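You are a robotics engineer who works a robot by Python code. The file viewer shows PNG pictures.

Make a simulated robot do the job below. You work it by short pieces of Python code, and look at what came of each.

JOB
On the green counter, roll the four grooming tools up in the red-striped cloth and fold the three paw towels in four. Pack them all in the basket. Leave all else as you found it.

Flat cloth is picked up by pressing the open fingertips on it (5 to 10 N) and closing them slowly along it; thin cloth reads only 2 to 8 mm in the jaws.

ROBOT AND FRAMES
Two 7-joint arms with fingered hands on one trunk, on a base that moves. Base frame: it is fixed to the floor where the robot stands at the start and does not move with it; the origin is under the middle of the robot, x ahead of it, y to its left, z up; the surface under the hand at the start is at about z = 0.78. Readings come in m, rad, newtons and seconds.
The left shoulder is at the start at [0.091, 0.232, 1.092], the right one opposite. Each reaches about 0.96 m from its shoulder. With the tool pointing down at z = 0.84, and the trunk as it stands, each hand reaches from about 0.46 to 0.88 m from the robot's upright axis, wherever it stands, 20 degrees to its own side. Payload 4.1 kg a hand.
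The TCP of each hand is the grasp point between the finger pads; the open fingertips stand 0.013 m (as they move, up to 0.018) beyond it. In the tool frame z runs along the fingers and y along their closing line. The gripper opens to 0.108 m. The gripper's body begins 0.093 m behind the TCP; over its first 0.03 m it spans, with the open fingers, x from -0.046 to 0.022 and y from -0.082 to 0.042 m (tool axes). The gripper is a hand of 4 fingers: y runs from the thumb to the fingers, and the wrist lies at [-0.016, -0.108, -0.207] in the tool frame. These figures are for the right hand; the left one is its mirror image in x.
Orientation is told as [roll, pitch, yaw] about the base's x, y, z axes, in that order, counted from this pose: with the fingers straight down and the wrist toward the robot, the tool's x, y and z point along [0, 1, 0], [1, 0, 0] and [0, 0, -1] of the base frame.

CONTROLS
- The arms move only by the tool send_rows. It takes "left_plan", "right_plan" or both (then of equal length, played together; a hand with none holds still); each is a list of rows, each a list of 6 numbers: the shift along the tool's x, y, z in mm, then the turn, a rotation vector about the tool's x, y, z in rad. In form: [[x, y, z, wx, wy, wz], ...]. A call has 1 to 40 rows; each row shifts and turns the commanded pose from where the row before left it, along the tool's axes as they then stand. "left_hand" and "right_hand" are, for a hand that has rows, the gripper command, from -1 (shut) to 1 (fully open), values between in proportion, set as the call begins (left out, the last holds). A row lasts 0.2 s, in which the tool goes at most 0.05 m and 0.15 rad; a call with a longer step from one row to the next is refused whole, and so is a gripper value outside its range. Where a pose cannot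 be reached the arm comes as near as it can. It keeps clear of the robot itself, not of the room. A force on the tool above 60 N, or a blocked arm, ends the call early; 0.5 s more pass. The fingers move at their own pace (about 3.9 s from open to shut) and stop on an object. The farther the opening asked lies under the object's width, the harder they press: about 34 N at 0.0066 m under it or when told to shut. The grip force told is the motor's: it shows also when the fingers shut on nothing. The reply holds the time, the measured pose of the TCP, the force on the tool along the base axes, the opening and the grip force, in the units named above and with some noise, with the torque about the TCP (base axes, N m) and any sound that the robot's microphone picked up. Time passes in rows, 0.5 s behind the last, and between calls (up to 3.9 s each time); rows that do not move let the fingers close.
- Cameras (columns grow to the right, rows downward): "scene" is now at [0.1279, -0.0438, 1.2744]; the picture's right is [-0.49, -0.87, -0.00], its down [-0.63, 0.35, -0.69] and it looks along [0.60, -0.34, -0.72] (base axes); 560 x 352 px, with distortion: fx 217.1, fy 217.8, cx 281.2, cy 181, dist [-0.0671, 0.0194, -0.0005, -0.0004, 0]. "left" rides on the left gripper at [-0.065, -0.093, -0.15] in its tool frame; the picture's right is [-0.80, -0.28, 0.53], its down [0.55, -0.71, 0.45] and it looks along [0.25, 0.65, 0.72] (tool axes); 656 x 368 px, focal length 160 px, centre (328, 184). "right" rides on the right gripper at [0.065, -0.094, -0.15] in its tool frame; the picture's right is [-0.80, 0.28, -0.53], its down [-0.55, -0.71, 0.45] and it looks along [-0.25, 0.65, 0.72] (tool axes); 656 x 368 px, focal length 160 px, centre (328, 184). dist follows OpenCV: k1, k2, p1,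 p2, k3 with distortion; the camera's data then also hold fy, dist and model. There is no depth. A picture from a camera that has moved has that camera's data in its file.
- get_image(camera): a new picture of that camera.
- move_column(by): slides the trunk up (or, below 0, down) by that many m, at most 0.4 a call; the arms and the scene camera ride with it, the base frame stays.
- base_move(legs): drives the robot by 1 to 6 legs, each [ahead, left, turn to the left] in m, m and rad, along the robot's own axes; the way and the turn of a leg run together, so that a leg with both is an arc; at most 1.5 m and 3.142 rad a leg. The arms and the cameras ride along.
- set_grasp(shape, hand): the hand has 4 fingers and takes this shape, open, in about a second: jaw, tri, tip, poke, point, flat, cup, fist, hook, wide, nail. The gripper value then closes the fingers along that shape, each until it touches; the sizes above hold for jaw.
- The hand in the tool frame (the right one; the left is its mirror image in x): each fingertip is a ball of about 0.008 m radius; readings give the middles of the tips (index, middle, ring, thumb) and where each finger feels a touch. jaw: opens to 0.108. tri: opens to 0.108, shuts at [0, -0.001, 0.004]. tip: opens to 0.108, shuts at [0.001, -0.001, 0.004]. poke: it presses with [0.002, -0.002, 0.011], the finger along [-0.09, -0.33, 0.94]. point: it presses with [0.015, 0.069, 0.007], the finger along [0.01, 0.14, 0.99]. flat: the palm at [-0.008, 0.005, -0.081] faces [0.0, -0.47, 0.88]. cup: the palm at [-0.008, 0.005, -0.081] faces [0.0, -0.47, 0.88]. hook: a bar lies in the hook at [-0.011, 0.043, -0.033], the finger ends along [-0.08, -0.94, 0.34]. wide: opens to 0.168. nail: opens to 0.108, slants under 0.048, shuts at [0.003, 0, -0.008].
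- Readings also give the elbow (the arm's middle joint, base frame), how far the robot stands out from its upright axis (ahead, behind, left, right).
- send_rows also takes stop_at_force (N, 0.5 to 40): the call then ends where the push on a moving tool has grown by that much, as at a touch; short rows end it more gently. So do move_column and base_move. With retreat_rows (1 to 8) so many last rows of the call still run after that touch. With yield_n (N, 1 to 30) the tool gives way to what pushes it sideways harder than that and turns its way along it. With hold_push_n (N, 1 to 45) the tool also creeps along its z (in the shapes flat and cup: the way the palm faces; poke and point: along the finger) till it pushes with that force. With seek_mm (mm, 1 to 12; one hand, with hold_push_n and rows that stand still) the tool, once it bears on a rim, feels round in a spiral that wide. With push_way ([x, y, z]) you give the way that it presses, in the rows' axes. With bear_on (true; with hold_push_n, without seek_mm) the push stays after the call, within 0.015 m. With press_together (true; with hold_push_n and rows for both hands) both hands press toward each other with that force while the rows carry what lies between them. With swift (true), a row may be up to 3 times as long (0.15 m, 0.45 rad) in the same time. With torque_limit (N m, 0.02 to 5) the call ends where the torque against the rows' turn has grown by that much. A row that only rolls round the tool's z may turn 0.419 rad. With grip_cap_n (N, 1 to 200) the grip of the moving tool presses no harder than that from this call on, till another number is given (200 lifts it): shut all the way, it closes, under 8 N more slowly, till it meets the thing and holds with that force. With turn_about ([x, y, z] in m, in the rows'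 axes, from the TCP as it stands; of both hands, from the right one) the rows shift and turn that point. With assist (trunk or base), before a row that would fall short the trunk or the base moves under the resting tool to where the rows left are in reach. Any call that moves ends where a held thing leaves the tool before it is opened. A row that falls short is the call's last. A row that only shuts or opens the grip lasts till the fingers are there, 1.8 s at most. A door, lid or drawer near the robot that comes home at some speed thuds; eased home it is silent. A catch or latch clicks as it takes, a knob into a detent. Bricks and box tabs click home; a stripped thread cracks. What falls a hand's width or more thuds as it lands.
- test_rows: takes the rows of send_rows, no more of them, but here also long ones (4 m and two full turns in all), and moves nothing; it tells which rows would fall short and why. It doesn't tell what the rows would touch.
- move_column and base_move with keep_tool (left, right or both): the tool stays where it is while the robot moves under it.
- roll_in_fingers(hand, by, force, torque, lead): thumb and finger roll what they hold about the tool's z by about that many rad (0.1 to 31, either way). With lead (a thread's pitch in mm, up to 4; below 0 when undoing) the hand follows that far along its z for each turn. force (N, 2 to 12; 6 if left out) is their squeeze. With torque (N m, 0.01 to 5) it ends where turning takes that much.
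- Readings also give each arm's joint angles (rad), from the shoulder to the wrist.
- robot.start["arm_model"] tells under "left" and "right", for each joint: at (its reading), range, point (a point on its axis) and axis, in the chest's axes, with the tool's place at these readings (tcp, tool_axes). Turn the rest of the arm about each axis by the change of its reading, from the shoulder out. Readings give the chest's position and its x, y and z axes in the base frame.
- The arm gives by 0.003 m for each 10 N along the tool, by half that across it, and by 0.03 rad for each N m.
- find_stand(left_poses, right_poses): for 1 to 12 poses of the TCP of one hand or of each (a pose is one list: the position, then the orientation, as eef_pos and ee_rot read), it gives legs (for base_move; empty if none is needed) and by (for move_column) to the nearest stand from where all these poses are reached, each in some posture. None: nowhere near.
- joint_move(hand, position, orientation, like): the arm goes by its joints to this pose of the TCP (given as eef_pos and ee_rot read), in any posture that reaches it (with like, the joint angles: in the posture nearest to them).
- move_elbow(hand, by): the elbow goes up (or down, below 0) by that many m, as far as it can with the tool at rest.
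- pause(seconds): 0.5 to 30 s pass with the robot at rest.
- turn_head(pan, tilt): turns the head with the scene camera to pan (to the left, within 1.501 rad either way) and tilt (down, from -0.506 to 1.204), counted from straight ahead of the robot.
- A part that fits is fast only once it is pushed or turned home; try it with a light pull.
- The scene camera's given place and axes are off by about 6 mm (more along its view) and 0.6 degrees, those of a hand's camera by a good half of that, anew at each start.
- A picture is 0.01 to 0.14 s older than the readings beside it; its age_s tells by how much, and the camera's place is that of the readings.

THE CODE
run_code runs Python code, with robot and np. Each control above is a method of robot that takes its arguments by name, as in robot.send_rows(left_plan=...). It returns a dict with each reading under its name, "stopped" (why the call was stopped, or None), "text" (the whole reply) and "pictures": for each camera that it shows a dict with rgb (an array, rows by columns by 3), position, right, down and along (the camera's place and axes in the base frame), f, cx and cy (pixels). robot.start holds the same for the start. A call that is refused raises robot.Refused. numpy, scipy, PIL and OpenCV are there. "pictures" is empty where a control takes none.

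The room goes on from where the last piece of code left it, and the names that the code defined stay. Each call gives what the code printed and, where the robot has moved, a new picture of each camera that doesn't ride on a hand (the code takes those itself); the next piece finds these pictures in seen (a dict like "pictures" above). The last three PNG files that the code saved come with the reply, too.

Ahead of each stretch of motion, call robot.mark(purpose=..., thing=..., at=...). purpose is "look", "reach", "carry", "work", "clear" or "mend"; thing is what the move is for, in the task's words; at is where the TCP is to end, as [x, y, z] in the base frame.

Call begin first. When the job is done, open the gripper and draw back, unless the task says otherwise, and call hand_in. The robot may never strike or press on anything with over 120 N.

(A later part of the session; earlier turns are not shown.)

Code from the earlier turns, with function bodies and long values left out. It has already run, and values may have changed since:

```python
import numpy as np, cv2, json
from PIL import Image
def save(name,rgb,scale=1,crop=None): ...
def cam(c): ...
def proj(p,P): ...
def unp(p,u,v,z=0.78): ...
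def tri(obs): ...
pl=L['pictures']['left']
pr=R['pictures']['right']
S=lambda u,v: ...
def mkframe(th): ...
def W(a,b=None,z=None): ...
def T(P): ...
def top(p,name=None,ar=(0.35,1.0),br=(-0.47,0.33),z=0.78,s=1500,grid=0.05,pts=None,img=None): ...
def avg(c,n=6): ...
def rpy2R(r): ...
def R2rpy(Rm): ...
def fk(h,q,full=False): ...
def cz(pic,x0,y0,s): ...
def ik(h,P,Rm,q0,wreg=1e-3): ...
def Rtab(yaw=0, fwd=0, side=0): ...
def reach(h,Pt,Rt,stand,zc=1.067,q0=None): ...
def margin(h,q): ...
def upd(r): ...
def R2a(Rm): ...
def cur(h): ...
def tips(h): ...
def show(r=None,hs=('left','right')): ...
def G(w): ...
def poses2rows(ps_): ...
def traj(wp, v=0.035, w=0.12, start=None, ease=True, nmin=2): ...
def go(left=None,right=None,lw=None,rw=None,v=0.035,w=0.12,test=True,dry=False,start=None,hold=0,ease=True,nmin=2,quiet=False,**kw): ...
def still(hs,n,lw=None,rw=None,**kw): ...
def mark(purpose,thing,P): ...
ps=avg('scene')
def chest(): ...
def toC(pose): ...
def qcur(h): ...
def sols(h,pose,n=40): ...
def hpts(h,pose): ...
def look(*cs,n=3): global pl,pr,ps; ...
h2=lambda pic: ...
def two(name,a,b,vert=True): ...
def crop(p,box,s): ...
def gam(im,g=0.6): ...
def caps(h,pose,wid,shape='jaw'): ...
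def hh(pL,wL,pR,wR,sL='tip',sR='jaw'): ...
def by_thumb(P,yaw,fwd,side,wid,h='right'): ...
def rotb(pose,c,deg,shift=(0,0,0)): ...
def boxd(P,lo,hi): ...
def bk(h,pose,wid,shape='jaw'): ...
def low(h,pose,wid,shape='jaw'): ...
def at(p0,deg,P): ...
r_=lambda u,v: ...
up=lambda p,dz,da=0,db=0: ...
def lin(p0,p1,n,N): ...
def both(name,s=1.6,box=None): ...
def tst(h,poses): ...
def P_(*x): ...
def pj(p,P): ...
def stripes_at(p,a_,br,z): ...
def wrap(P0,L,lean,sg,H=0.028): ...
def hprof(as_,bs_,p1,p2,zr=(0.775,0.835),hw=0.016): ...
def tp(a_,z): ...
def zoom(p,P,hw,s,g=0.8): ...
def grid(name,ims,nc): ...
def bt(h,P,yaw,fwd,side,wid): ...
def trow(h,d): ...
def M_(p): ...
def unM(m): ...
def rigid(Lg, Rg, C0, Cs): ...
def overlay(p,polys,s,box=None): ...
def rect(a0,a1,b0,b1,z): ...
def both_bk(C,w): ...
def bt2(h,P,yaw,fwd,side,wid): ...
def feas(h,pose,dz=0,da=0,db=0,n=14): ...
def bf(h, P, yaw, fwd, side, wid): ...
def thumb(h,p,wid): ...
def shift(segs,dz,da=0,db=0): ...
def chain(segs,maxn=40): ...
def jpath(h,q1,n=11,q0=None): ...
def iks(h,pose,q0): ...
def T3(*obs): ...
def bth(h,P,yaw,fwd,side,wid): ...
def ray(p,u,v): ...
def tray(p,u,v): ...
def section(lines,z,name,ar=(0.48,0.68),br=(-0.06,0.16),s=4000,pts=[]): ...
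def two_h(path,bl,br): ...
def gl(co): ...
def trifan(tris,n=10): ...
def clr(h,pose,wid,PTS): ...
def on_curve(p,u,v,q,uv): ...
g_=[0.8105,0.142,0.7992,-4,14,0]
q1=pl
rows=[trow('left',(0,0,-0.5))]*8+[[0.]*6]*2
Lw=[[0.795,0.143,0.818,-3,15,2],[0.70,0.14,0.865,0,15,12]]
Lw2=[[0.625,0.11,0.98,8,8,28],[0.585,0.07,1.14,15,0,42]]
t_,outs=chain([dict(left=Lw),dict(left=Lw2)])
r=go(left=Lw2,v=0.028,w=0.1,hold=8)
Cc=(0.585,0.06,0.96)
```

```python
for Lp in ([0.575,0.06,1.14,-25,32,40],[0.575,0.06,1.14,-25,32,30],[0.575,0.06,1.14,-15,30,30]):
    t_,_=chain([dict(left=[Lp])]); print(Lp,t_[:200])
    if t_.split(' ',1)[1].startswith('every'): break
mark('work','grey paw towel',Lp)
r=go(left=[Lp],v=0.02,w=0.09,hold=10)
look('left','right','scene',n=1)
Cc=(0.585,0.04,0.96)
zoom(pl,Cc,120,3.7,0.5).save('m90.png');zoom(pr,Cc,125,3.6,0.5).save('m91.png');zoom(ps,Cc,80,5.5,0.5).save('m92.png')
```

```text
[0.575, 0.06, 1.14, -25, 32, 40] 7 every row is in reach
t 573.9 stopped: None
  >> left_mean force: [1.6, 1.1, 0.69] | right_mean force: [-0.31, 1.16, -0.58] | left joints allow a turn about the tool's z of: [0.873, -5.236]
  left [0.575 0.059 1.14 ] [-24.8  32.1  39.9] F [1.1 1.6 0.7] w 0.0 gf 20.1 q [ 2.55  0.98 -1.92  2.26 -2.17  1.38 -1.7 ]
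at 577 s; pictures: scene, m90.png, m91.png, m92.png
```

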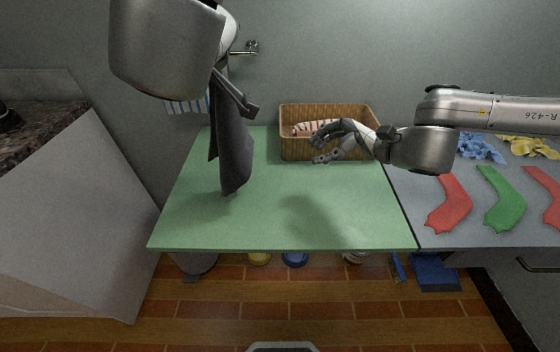

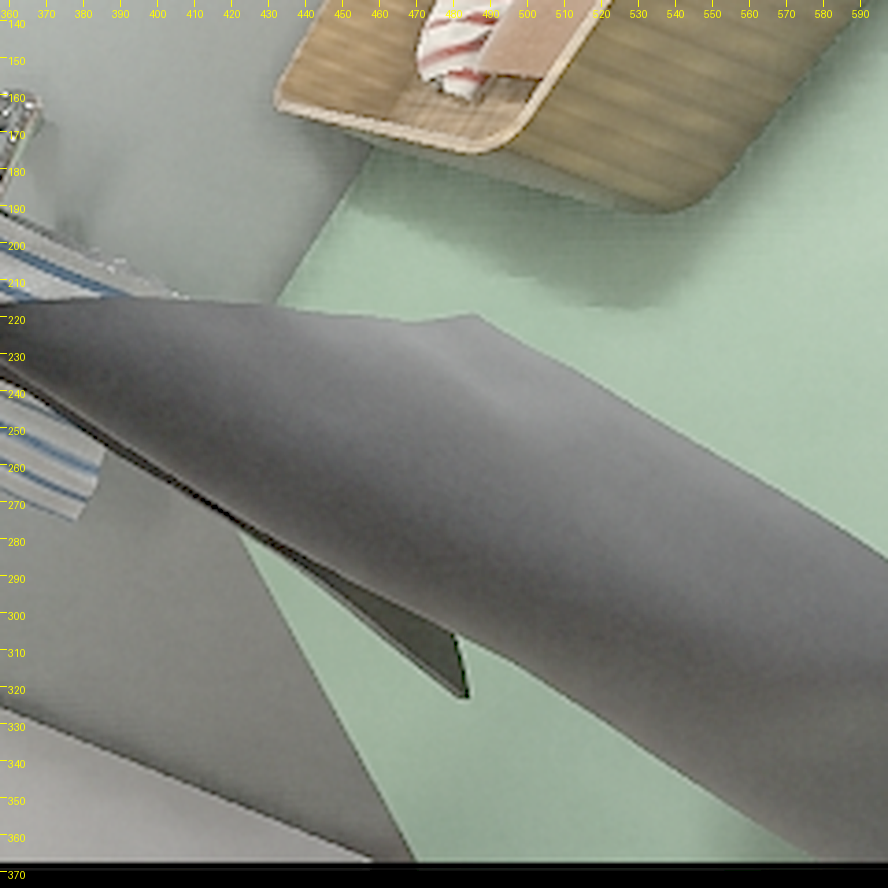

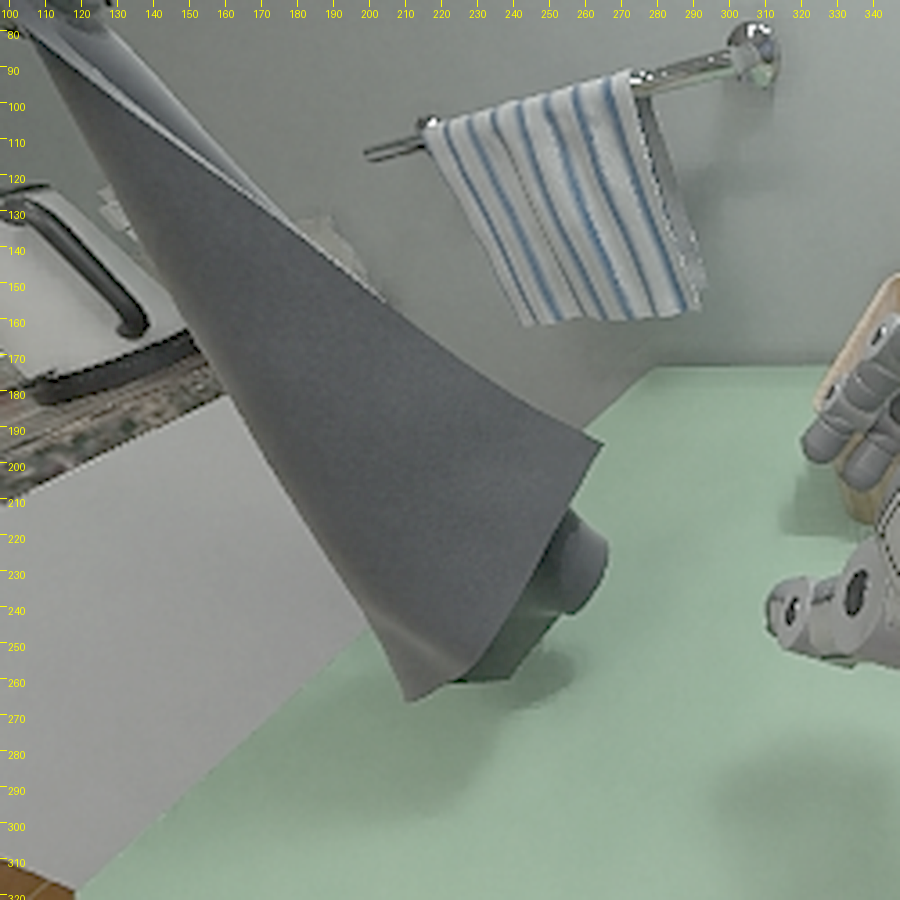

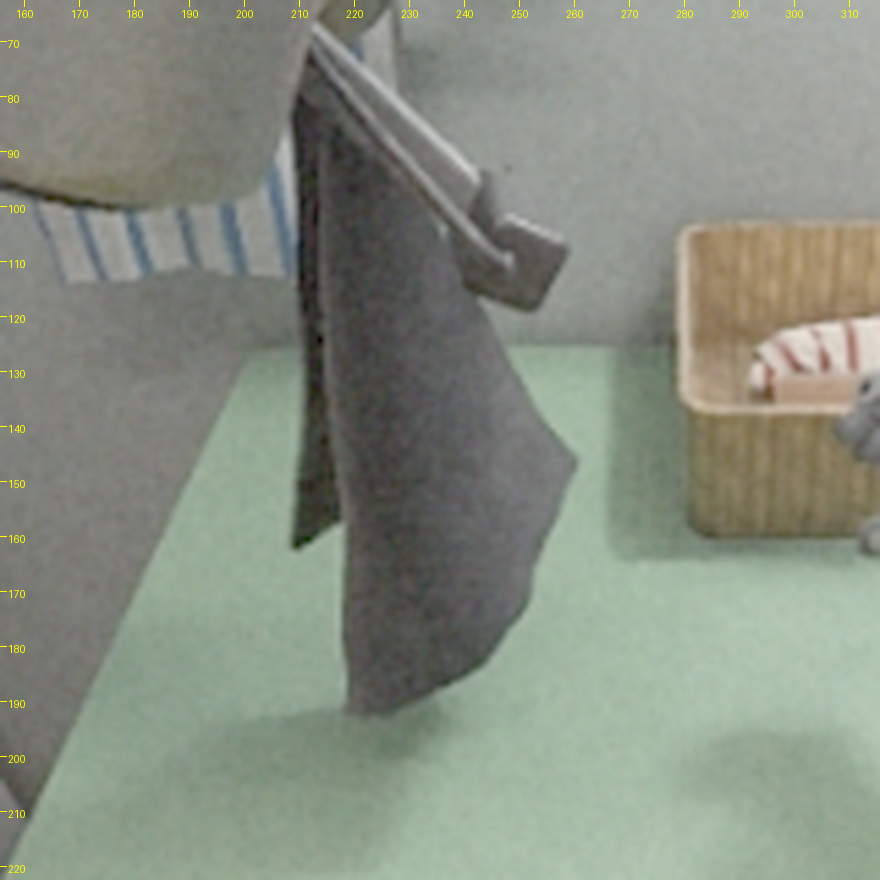

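```python
look('left','right','scene',n=1); b1=(pl,pr,ps)
look('left','right','scene',n=1)
grid('m93.png',[zoom(q,(0.61,0.0,0.93),hw,280/hw,0.5) for q,hw in zip(b1+(pl,pr,ps),(50,50,35)*2)],3)
```

```text
at 577 s; pictures: m93.png
```

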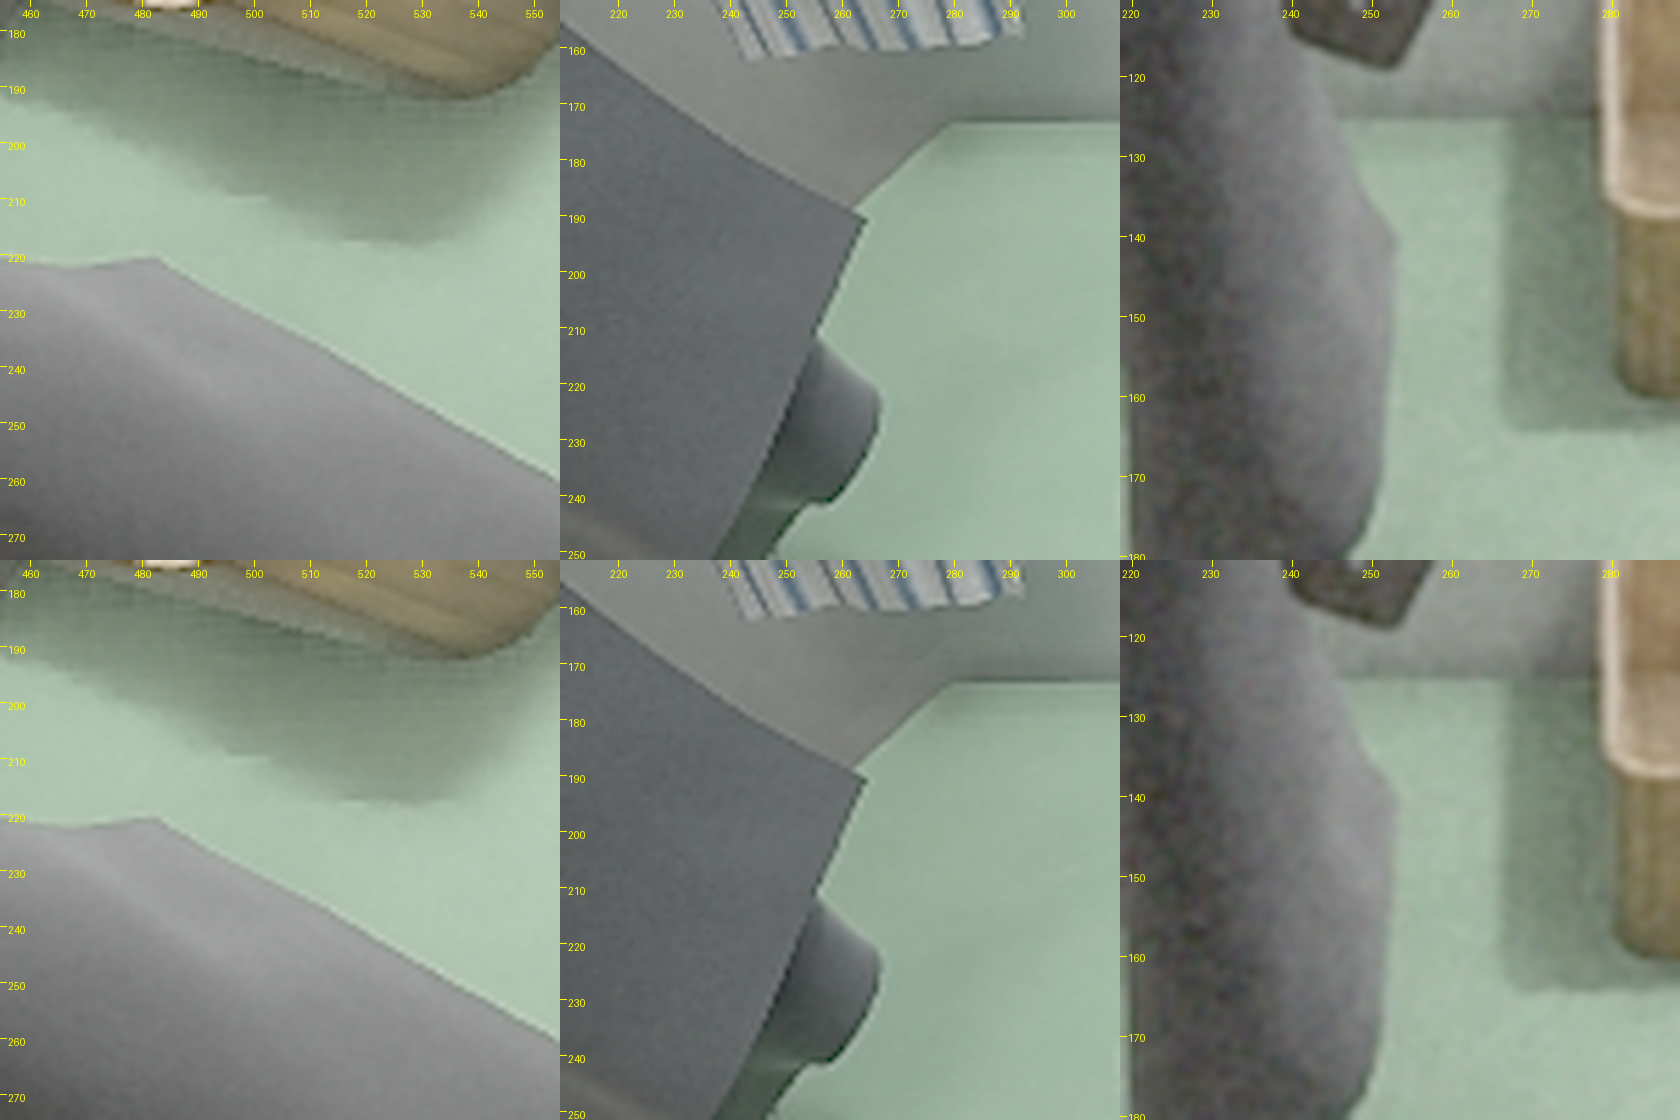

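```python
C1=T3((pl,482.5,220.5),(pr,264.5,190.5),(ps,253.5,140))
C2=T3((pl,486,219),(pr,265,194.5),(ps,260.5,146))
B1=on_curve(pr,255,211,ps,[(253.5,140),(252.7,155),(251.5,168),(248,179)])
B2=on_curve(pr,245,233,ps,[(253.5,140),(252.7,155),(251.5,168),(248,179)])
E1=on_curve(pr,245,180.5,ps,[(240,118),(245,126),(249,135),(253.5,140)])
E2=on_curve(pr,225,166,ps,[(232,100),(240,118),(245,126),(249,135),(253.5,140)])
ue=(E2-C1)/np.linalg.norm(E2-C1); le=(B1-C1)/np.linalg.norm(B1-C1); n_=np.cross(ue,le); n_/=np.linalg.norm(n_)
print(ue,le,n_,np.linalg.norm(C1-cur('left')[:3]))
print(T(np.array(pl['position'])))
for Lp in ([0.56,0.05,1.14,-50,32,35],[0.56,0.05,1.14,-60,35,35],[0.56,0.05,1.14,-70,38,30]):
    t_,_=chain([dict(left=[Lp])]); print(Lp,t_[:160])
```

```text
[0.634 0.006 0.936] [[-0.4, -1.2], [-0.1, 1.2], [-0.5, -0.4]]
[ 0.623 -0.005  0.934] [[9.4, -2.6], [0.7, 1.9], [-3.5, -3.5]]
[0.597 0.005 0.922] 0.0
[0.563 0.006 0.906] 0.0
[0.617 0.016 0.972] 0.0
[0.605 0.022 1.006] 0.0
[-0.371  0.202  0.906] [-0.94  -0.047 -0.339] [-0.026 -0.978  0.207] 0.21898840098117006
[ 0.406 -0.025  1.151]
[0.56, 0.05, 1.14, -50, 32, 35] 4 every row is in reach
[0.56, 0.05, 1.14, -60, 35, 35] 5 every row is in reach
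[0.56, 0.05, 1.14, -70, 38, 30] 7 every row is in reach
at 577 s; pictures: scene
```

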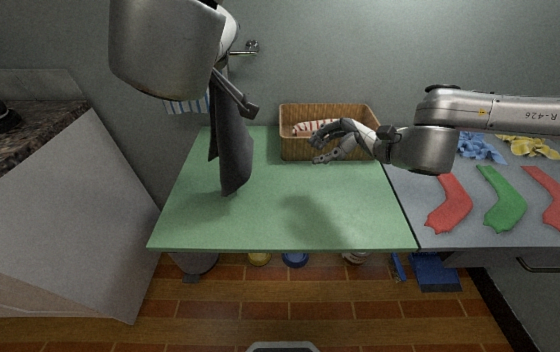

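```python
Lp=[0.57,0.055,1.14,-70,36,33]; Rp=[0.62,-0.10,0.975,28,14,58]
t_,_=chain([dict(left=[Lp],right=[Rp]),dict(right=[[0.565,-0.015,0.945,32,14,62]])]); print(t_[:300])
if t_.split(' ',1)[1].startswith('every'):
    mark('reach','grey paw towel corner',[0.565,-0.015,0.945])
    r=go(left=[Lp],right=[Rp],v=0.02,w=0.07,hold=10)
    look('left','right','scene',n=1); b1=(pl,pr,ps)
    grid('m94.png',[zoom(q,(0.575,-0.02,0.94),hw,300/hw,0.5) for q,hw in zip(b1,(70,70,45))],3)
```

```text
10 every row is in reach
t 582.7 stopped: None
  >> left_mean force: [-0.89, -0.2, -1.61] | right_mean force: [-2.11, 2.24, 0.09] | left joints allow a turn about the tool's z of: [1.047, -5.934] | right joints allow a turn about the tool's z of: [1.396, -2.443]
  left [0.571 0.055 1.141] [-70.2  35.9  33.2] F [-1.3 -0.2 -2.2] w 0.0 gf 20.6 q [ 2.51  1.49 -2.12  2.23 -2.4   0.18 -2.12]
  right [ 0.621 -0.099  0.975] [28.1 13.6 57.7] F [-2.7  1.3  0. ] w 0.0382 gf 0.1 q [ 1.88  1.06 -2.02  1.7  -2.4  -0.48 -1.06]
at 583 s; pictures: scene, m94.png
```

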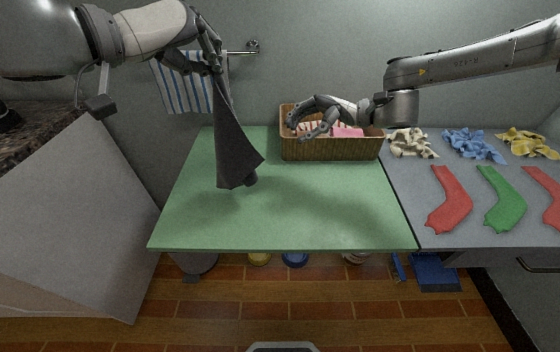

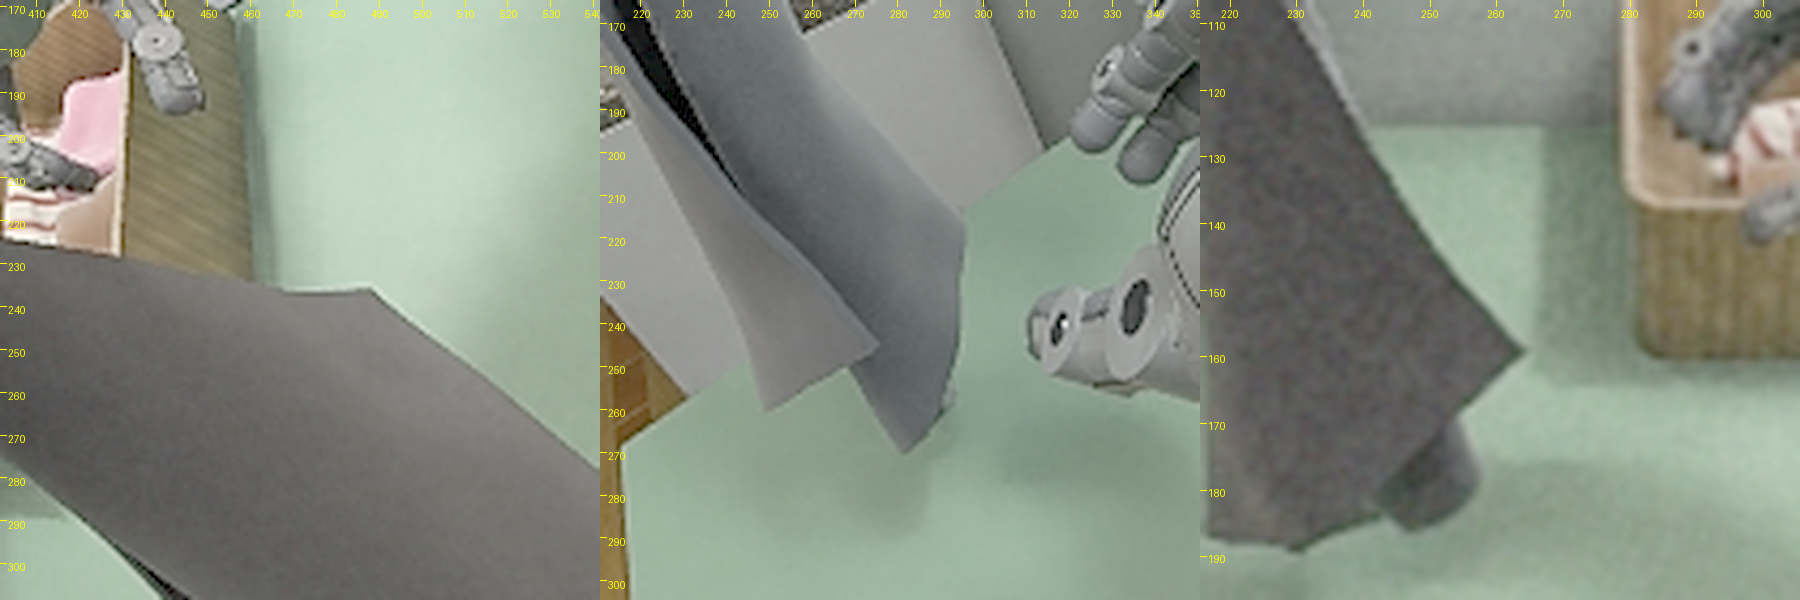

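```python
Cc=T3((pl,488,235.7),(pr,275.5,245),(ps,264.5,159.2))
E1=on_curve(pr,262,229,ps,[(240,125),(247,137),(254,148),(264.5,159.2)])
E2=on_curve(pr,245,210,ps,[(232,110),(240,125),(247,137),(254,148),(264.5,159.2)])
B1=on_curve(pr,262,252.5,ps,[(264.5,159.2),(254,169),(242,181),(231,189)])
Rb=T3((pr,282,270),(ps,253,184))
ue=(E2-Cc)/np.linalg.norm(E2-Cc); le=(B1-Cc)/np.linalg.norm(B1-Cc); n_=np.cross(ue,le); n_/=np.linalg.norm(n_)
print(ue,le,n_,np.linalg.norm(Cc-cur('left')[:3]))
ang=(36,14,60); R_=Rtab(*ang); print(R_.T.round(2))
g_=np.r_[Cc+0.017*R_[:,0]+0.016*R_[:,2],ang]; pre=np.r_[g_[:3]-0.05*R_[:,2],ang]
print(g_.round(3),pre.round(3),hh(cur('left'),0,g_,0.036,'jaw','jaw'))
Ls=[[0.565,0.052,1.12,-50,32,25],[0.55,0.045,1.09,-25,24,12],[0.525,0.031,1.055,-6,12,0]]
Rs=[[0.57,-0.07,0.975,22,20,55],[0.555,-0.13,1.015,5,23,40],[0.525,-0.170,1.055,-6,12,0]]
t_,outs=chain([dict(right=[pre,g_]),dict(left=Ls,right=Rs,v=0.025,w=0.12)]); print(t_)
o=outs[1]; print([round(float(np.linalg.norm(l[:3]-r_[:3])),3) for l,r_ in zip(o['left'],o['right'])]); print([float(hh(l,0,r_,0,'jaw','jaw')[0]) for l,r_ in zip(o['left'],o['right'])])
```

```text
[ 0.56  -0.026  0.933] [[-0.8, -0.2], [-0.0, 2.2], [-0.6, -0.8]]
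[ 0.558 -0.008  0.961] 0.0
[0.554 0.005 0.995] 0.0
[ 0.542 -0.021  0.937] 0.0
[0.548 0.008 0.858] [[0.0, 1.6], [-0.5, -0.8]]
[-0.082  0.451  0.889] [-0.95   0.254  0.182] [-0.154 -0.887  0.435] 0.22266817856083232
[[-0.46  0.28  0.84]
 [ 0.78  0.57  0.24]
 [-0.41  0.77 -0.49]]
[ 0.545 -0.009  0.94  36.    14.    60.   ] [ 0.566 -0.047  0.964 36.    14.    60.   ] (np.float64(0.1487), np.int64(2), np.int64(3))
17 every row is in reach
[0.212, 0.201, 0.194, 0.19, 0.188, 0.187, 0.189, 0.19, 0.192, 0.194, 0.197, 0.199, 0.201, 0.202, 0.201]
[0.1487, 0.1506, 0.1498, 0.1487, 0.1462, 0.1454, 0.1468, 0.1487, 0.1506, 0.1388, 0.1168, 0.094, 0.0719, 0.0509, 0.0313]
at 583 s; pictures: scene
```

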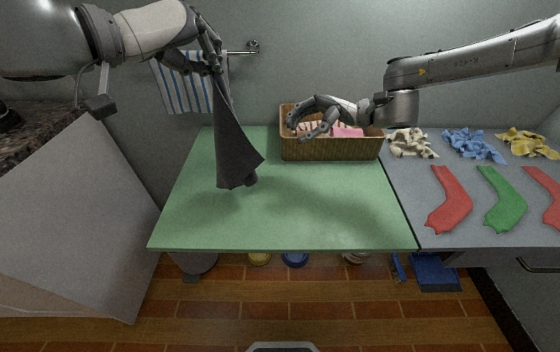

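```python
B1=on_curve(pr,262,252.5,pl,[(488,235.7),(515,256),(540,277),(600,320)])
B1b=on_curve(ps,254,169,pl,[(488,235.7),(515,256),(540,277),(600,320)])
le=(B1b-Cc)/np.linalg.norm(B1b-Cc); n_=np.cross(ue,le); n_/=np.linalg.norm(n_); print(le,n_)
ang=(36,8,62); R_=Rtab(*ang); print(R_.T.round(2))
g_=np.r_[Cc+0.017*ue+0.017*le,ang]; pre=np.r_[g_[:3]-0.05*R_[:,2],ang]; print(g_.round(3),R_.T@(g_[:3]-Cc))
t_,outs=chain([dict(right=[pre,g_]),dict(left=Ls,right=Rs,v=0.025,w=0.12)]); print(t_)
if t_.split(' ',1)[1].startswith('every') and abs(n_@R_[:,1])>0.8:
    r=go(right=[pre,g_],v=[0.022,0.014],w=0.1,hold=1)
    look('left','right','scene',n=1)
    grid('m95.png',[zoom(q,Cc,hw,300/hw,0.5) for q,hw in zip((pl,pr,ps),(50,50,35))],3)
```

```text
[0.54  0.002 0.921] 0.0
[ 0.545 -0.001  0.912] 0.1
[-0.425  0.688 -0.588] [-0.891 -0.433  0.137]
[[-0.38  0.31  0.87]
 [ 0.8   0.58  0.14]
 [-0.47  0.75 -0.46]]
[ 0.551 -0.006  0.938 36.     8.    62.   ] [0.014 0.005 0.016]
18 every row is in reach
t 586.7 stopped: None
  >> right joints allow a turn about the tool's z of: [3.491, -2.618]
  right [ 0.55  -0.007  0.939] [36.1  8.2 62. ] F [-1.2  2.1 -0.5] w 0.0382 gf 0.1 q [ 1.81  0.89 -1.93  1.76 -2.35 -0.43 -1.08]
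at 588 s; pictures: scene, m95.png
```

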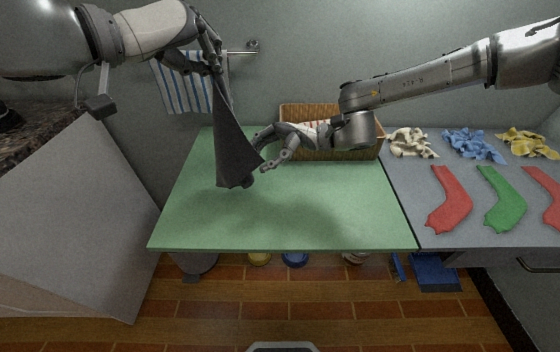

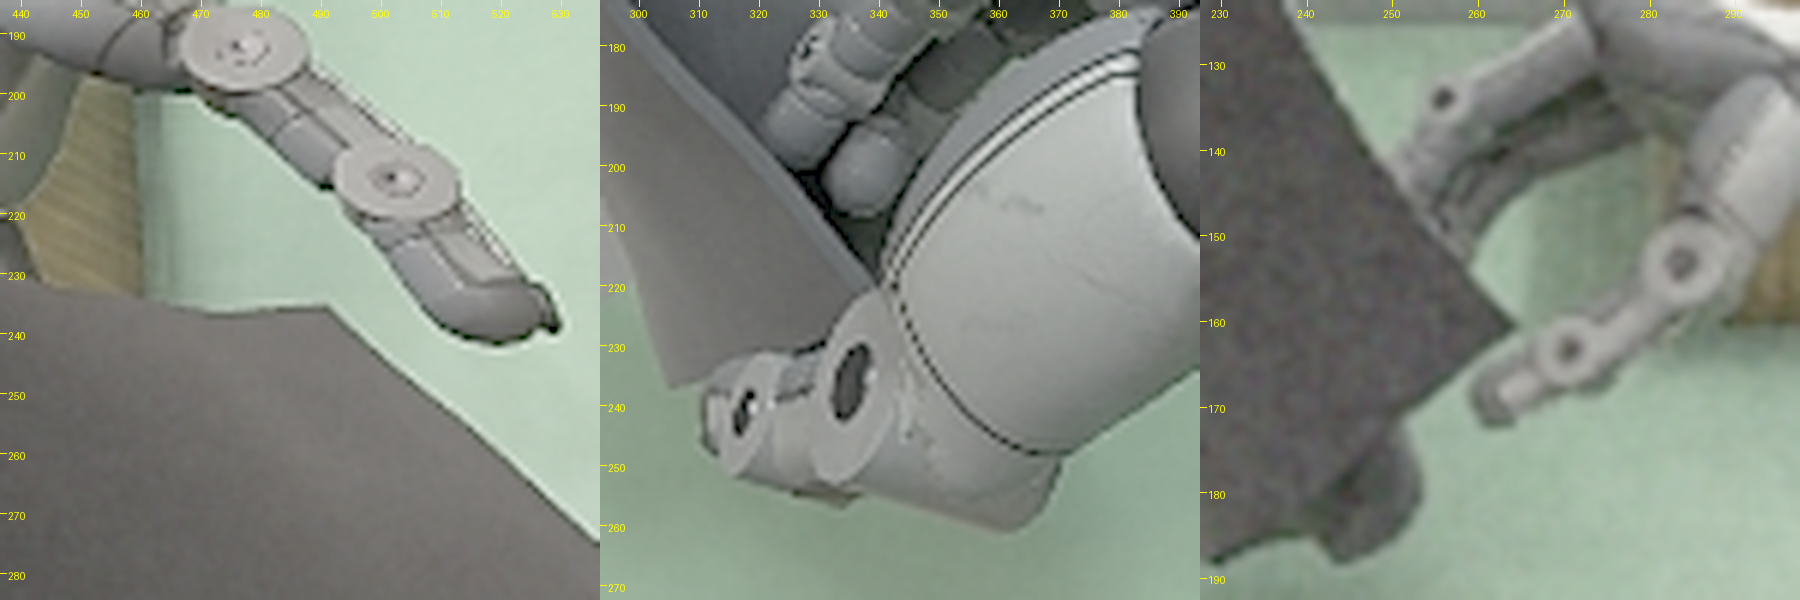

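```python
r=upd(robot.send_rows(right_plan=[[0.4,0,0.4,0,0,0]]*5+[[0.]*6]*4,right_hand=-1,grip_cap_n=20)); show(r,['right'])
look('left','right',n=1)
grid('m96.png',[zoom(q,Cc,50,5,0.5) for q in (pl,pr)],2)
```

```text
t 592.2 stopped: None
  >> left_mean force: [-0.81, 0.14, -2.19] | right_mean force: [-0.36, 2.25, 0.01] | right joints allow a turn about the tool's z of: [3.491, -2.618]
  right [ 0.549 -0.005  0.94 ] [36.2  8.2 62. ] F [-1.1  1.9  0.1] w 0.0 gf 19.6 q [ 1.81  0.89 -1.93  1.77 -2.34 -0.43 -1.08]
at 593 s; pictures: scene, m96.png
```

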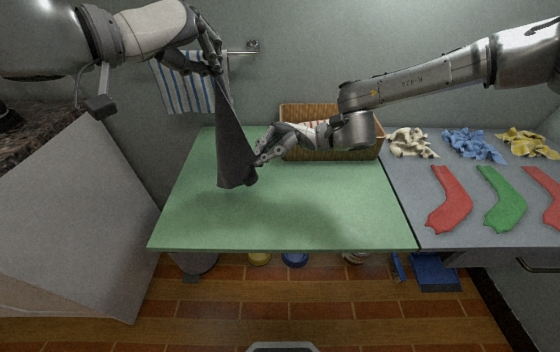

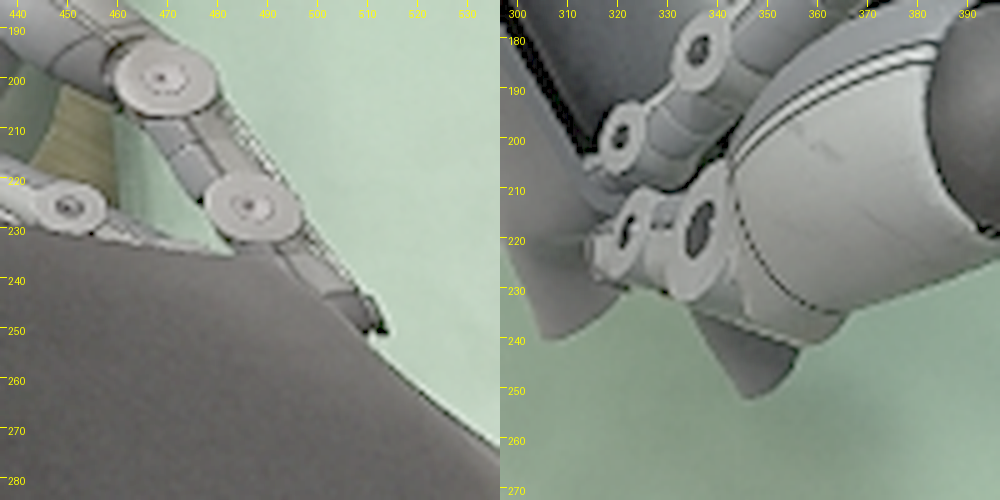

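```python
Ls=[[0.565,0.053,1.12,-50,32,25],[0.55,0.047,1.09,-25,24,12],[0.525,0.035,1.055,-4,12,0]]
Rs=[[0.565,-0.075,0.975,22,20,55],[0.555,-0.133,1.015,5,23,40],[0.525,-0.171,1.055,-5,12,0]]
t_,outs=chain([dict(left=Ls,right=Rs,v=0.025,w=0.11)]); print(t_)
o=outs[0]; print([round(float(np.linalg.norm(l[:3]-r_[:3])),3) for l,r_ in zip(o['left'],o['right'])],min(float(hh(l,0,r_,0,'jaw','jaw')[0]) for l,r_ in zip(o['left'],o['right'])))
if t_.split(' ',1)[1].startswith('every'):
    mark('work','grey paw towel',Rs[-1])
    r=go(left=Ls,right=Rs,v=0.025,w=0.11,hold=5)
    look('left','right','scene',n=2)
    grid('m97.png',[zoom(pl,(0.53,-0.08,0.93),120,3,0.5),zoom(pr,(0.53,-0.08,0.93),120,3,0.5)],2)
    zoom(ps,(0.53,-0.08,0.92),80,5.5,0.5).save('m98.png')
```

```text
15 every row is in reach
[0.21, 0.202, 0.197, 0.194, 0.193, 0.192, 0.193, 0.194, 0.195, 0.197, 0.199, 0.202, 0.204, 0.206, 0.207, 0.206] 0.033
t 598.7 stopped: None
  >> left_mean force: [1.14, 0.42, -1.49] | right_mean force: [-0.42, -0.1, 0.73] | left joints allow a turn about the tool's z of: [0.873, -5.236] | right joints allow a turn about the tool's z of: [5.236, -1.047]
  left [0.525 0.034 1.055] [-4.  12.1 -0.2] F [ 0.9  0.8 -1.5] w 0.0 gf 19.9 q [ 2.5   1.1  -2.01  2.21 -1.77  0.98 -1.53]
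  right [ 0.525 -0.171  1.054] [-5.1 11.7  0. ] F [-0.6 -0.1  1. ] w 0.0 gf 20.2 q [ 1.77  1.04 -1.06  2.2  -1.91  1.74 -1.57]
at 600 s; pictures: scene, m97.png, m98.png
```

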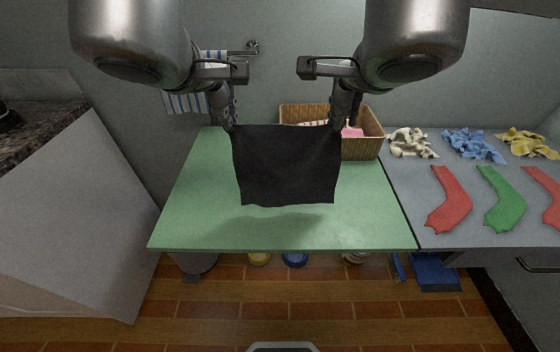

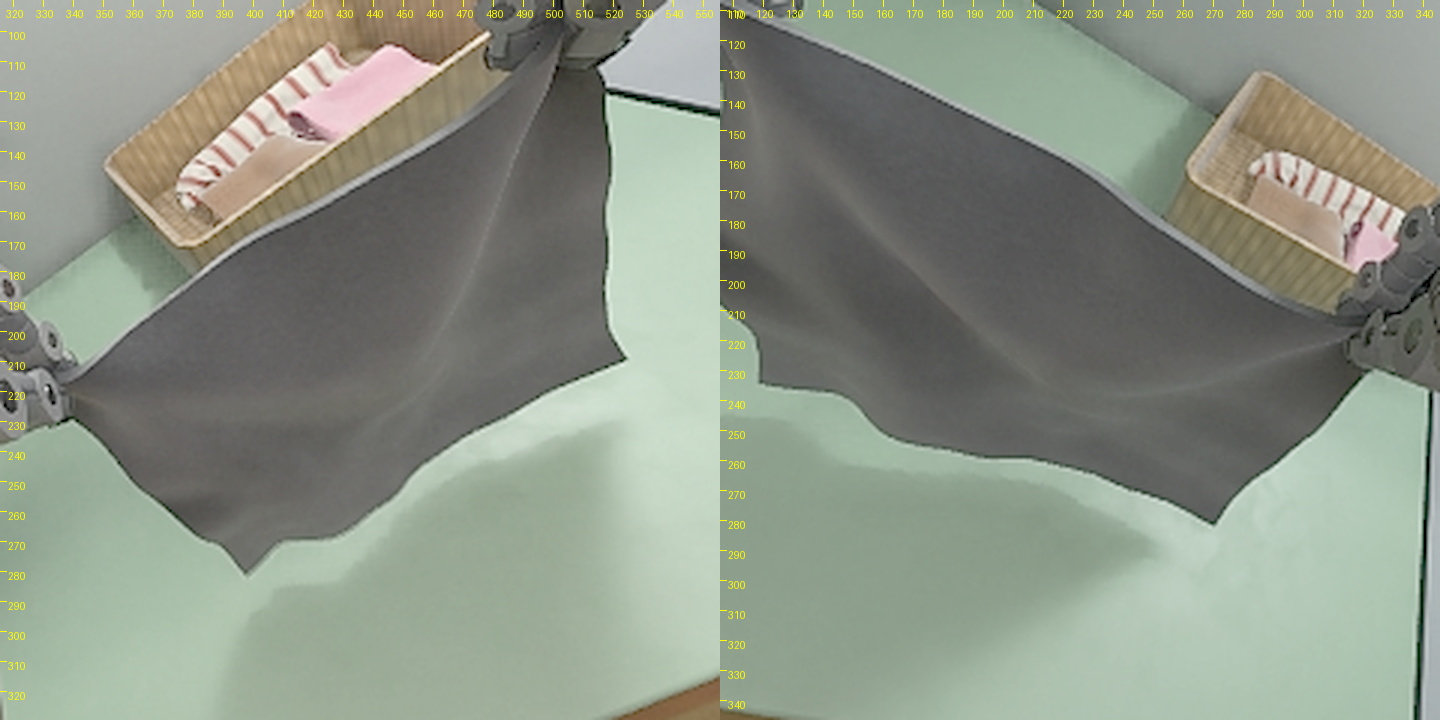

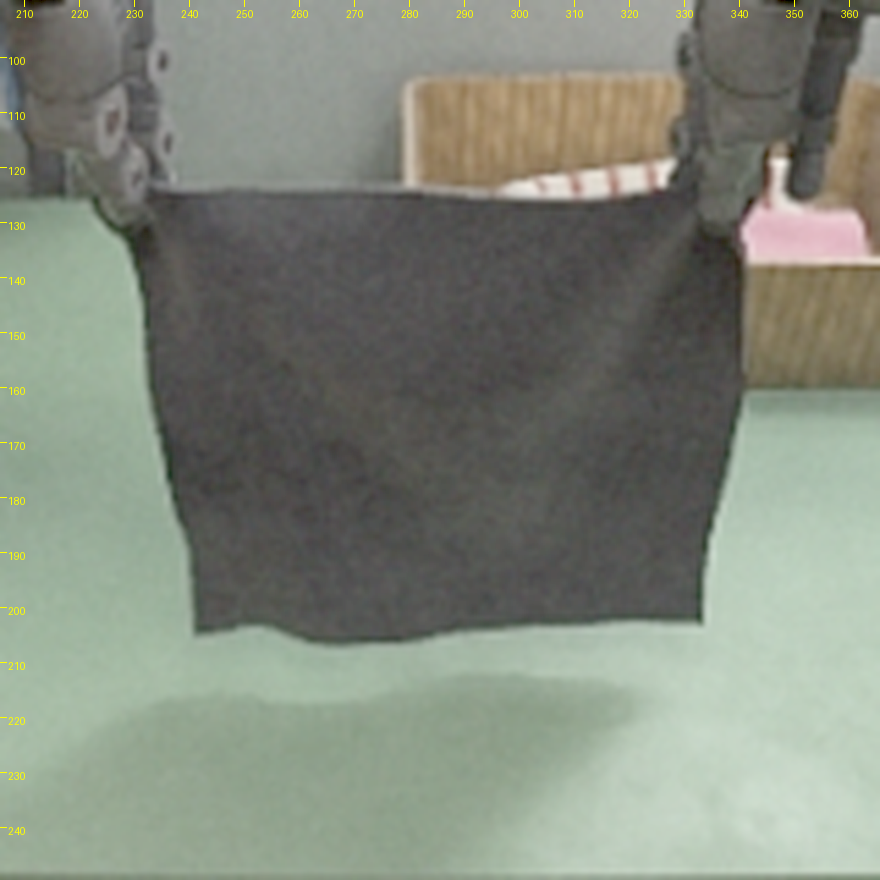

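```python
T3((ps,241,204.5),(pl,397,281),(pr,118,234)); T3((ps,333,203),(pl,524,209),(pr,270,282))
path=[(0.535,1.028,0.0,-3,-3,12),(0.588,0.998,0.0,-3,-1,10),(0.637,0.948,0.0,-2,0,8),(0.686,0.896,0.0,-2,0,8)]
Lw,Rw=two_h(path,0.039,-0.175)
t_,outs=chain([dict(left=Lw,right=Rw)]); print(t_)
if t_.split(' ',1)[1].startswith('every'):
    mark('work','grey paw towel',Rw[-1])
    r=go(left=Lw,right=Rw,v=0.018,w=0.1,hold=2)
    look('left','right','scene',n=3)
    both('m99.png',1.3)
    top(ps,'k01.png',ar=(0.42,0.76),br=(-0.26,0.14),s=2400,z=0.784,grid=0.02)
    zoom(ps,(0.65,-0.07,0.85),60,7,0.5).save('k02.png')
```

```text
[0.511 0.043 0.819] [[-1.7, -1.0], [0.1, 0.6], [3.6, 2.2]]
[ 0.516 -0.204  0.814] [[-1.6, 0.2], [0.3, 0.4], [2.3, 0.3]]
6 every row is in reach
t 603.8 stopped: None
  >> left_mean force: [-2.47, -1.33, -0.59] | right_mean force: [0.64, 1.2, 0.35] | left joints allow a turn about the tool's z of: [0.349, -5.585] | right joints allow a turn about the tool's z of: [5.236, -0.698]
  left [0.685 0.039 0.896] [-2.2  8.2  0.4] F [-1.8 -2.1 -0.6] w 0.0 gf 19.5 q [ 2.08  0.84 -2.09  1.78 -2.01  0.77 -1.53]
  right [ 0.687 -0.175  0.897] [ 0.1  8.4 -0.1] F [-0.1  1.3  0.3] w 0.0 gf 19.9 q [ 1.46  0.94 -1.22  1.81 -2.22  1.31 -1.87]
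at 604 s; pictures: scene, m99.png, k01.png, k02.png
```

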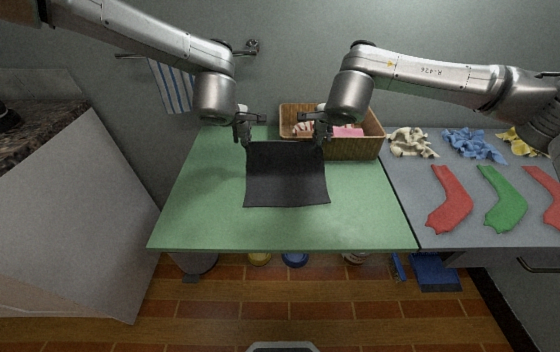

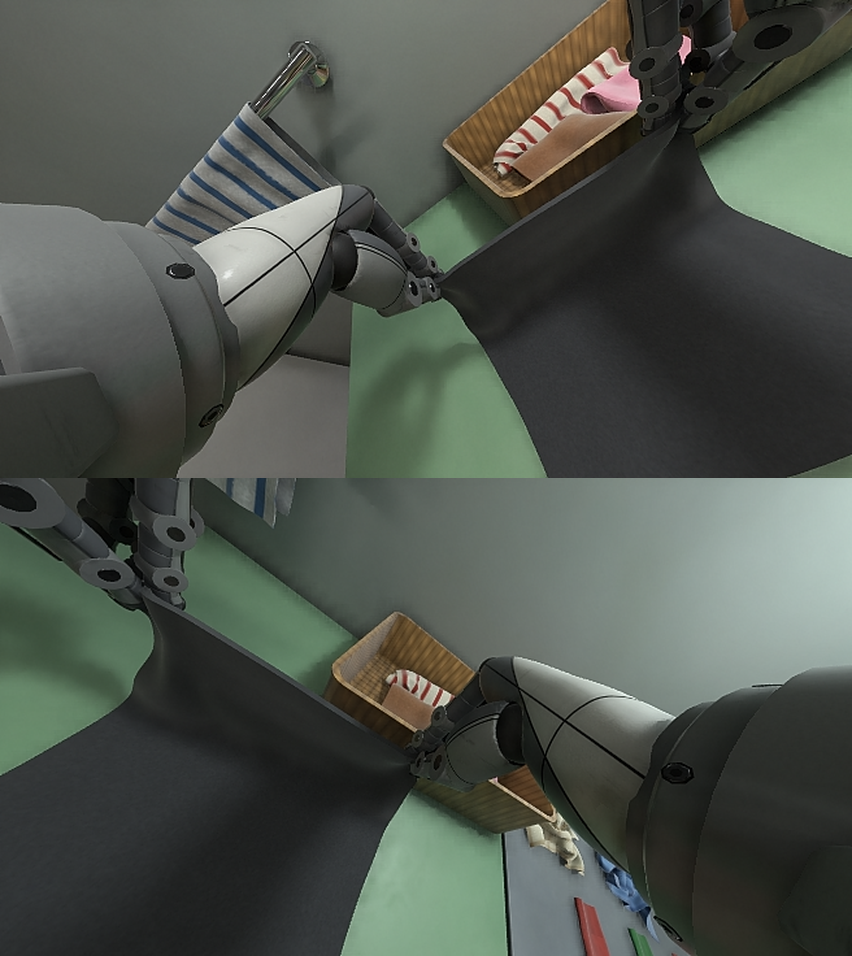

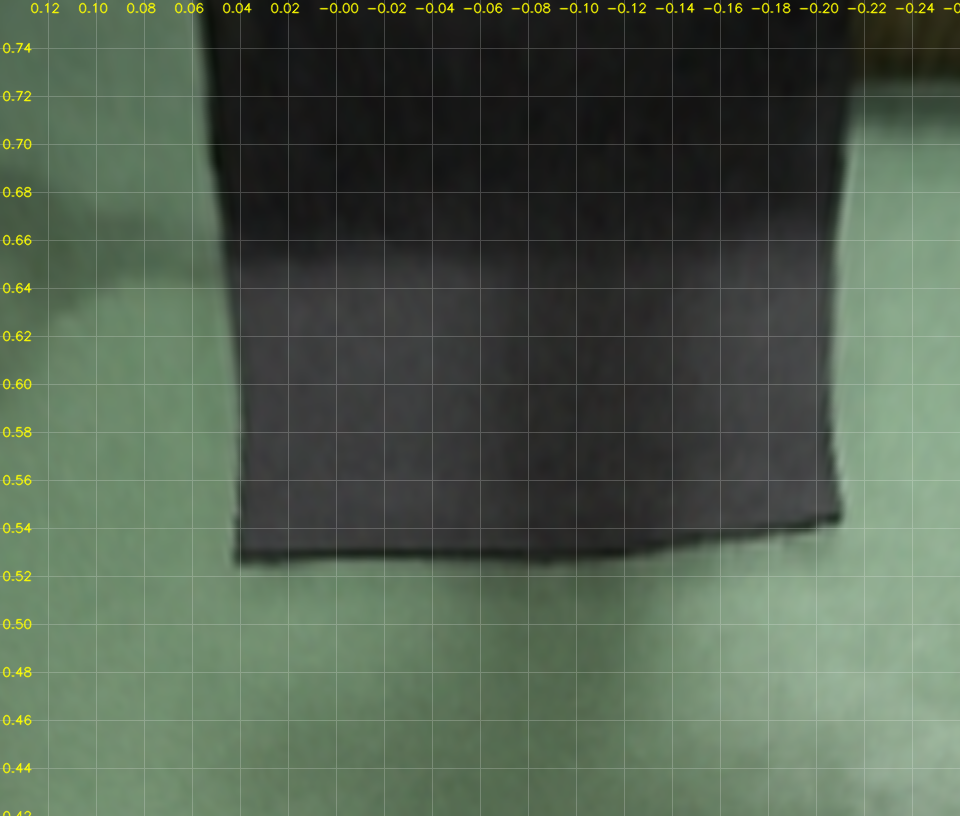

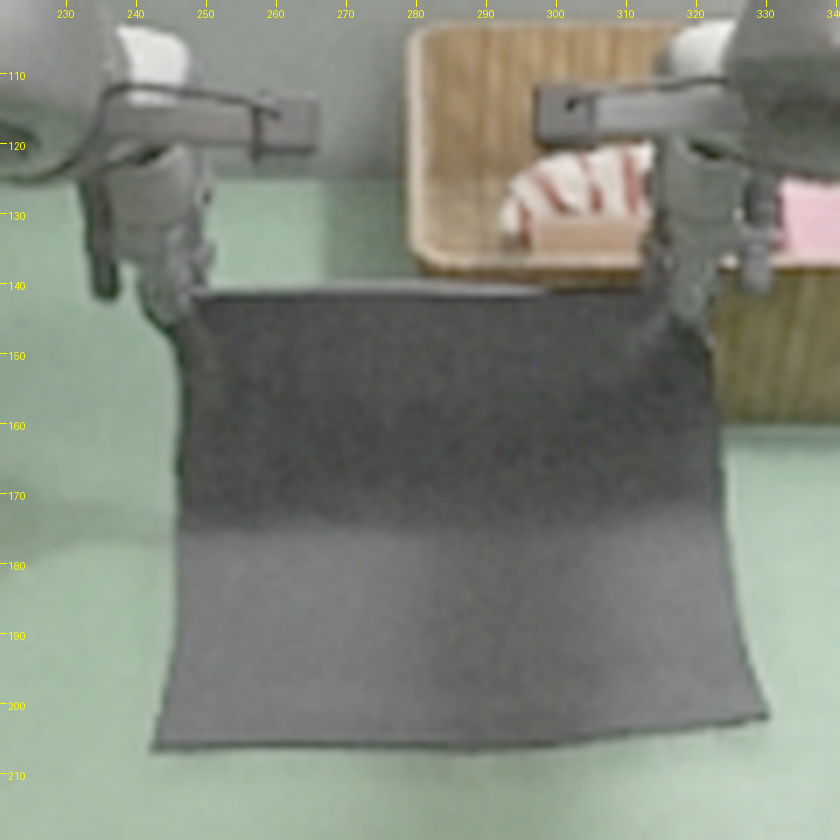

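```python
Lw=[[0.633,0.034,0.881,-1,22,0],[0.583,0.028,0.847,1,33,0],[0.542,0.024,0.811,2,40,0]]
Rw=[[0.641,-0.179,0.881,2,22,0],[0.598,-0.185,0.847,4,33,0],[0.562,-0.188,0.811,6,40,0]]
Lc=up(Lw[-1],0.008,-0.008,0.035); Rc=up(Rw[-1],0.008,-0.008,-0.035)
Ld=up(Lc,0.05,-0.012,0.012); Ld[4]=28; Rd=up(Rc,0.05,-0.012,0.0); Rd[4]=28
t_,outs=chain([dict(left=Lw,right=Rw),dict(left=[Lc,Ld],right=[Rc,Rd])]); print(t_)
if t_.split(' ',1)[1].startswith('every'):
    mark('work','grey paw towel',Rw[-1])
    r=go(left=Lw,right=Rw,v=0.02,w=0.1,hold=1)
    look('left','right','scene',n=2)
    two('k03.png',gam(crop(pl,(200,60,656,320),2),0.5),gam(crop(pr,(0,60,456,320),2),0.5))
    top(ps,'k04.png',ar=(0.46,0.72),br=(-0.24,0.10),s=2400,z=0.786,grid=0.02,img=np.asarray(gam(Image.fromarray(np.asarray(ps['rgb']).astype(np.uint8)),0.5)))
```

```text
9 right hand would fall short: row 6 (row 6: joint 3, 5 at its end ; short by 0.012 m and 0.0 rad; the last pose is in reach with the trunk moved by 0.05 m) || segs of rows: 000001111
at 604 s; pictures: scene
```

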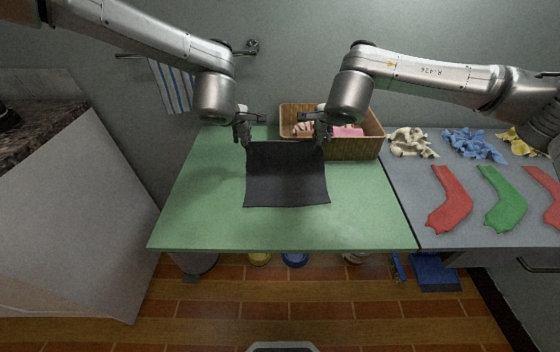

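```python
Rw=[[0.641,-0.179,0.881,1,22,0],[0.598,-0.185,0.847,2,33,0],[0.562,-0.188,0.811,3,39,0]]
Rc=up(Rw[-1],0.008,-0.008,-0.035); Rc[3]=-3; Rc[4]=35; Lc[4]=36
Rd=up(Rc,0.05,-0.008,0.0); Rd[4]=25; Rd[3]=-8
t_,outs=chain([dict(left=Lw,right=Rw),dict(left=[Lc,Ld],right=[Rc,Rd])]); print(t_)
if t_.split(' ',1)[1].startswith('every'):
    mark('work','grey paw towel',Rw[-1])
    r=go(left=Lw,right=Rw,v=0.02,w=0.1,hold=1)
    look('left','right','scene',n=2)
    two('k03.png',gam(crop(pl,(200,60,656,320),2),0.5),gam(crop(pr,(0,60,456,320),2),0.5))
    top(ps,'k04.png',ar=(0.46,0.72),br=(-0.24,0.10),s=2400,z=0.786,grid=0.02,img=np.asarray(gam(Image.fromarray(np.asarray(ps['rgb']).astype(np.uint8)),0.5)))
```

```text
8 every row is in reach
t 606.9 stopped: None
  >> left joints allow a turn about the tool's z of: [0.349, -0.524] | right joints allow a turn about the tool's z of: [5.934, -0.175]
  left [0.541 0.023 0.811] [ 2.3 39.7 -0.3] F [0.5 1.  0. ] w 0.0 gf 19.8 q [ 1.85  0.37 -2.15  2.35 -2.76  1.95 -0.48]
  right [ 0.562 -0.188  0.812] [ 2.5 38.9  0.5] F [0.2 0.6 1. ] w 0.0 gf 20.1 q [ 1.95  0.37 -2.35  2.38 -2.86  1.8  -0.34]
at 607 s; pictures: scene, k03.png, k04.png
```

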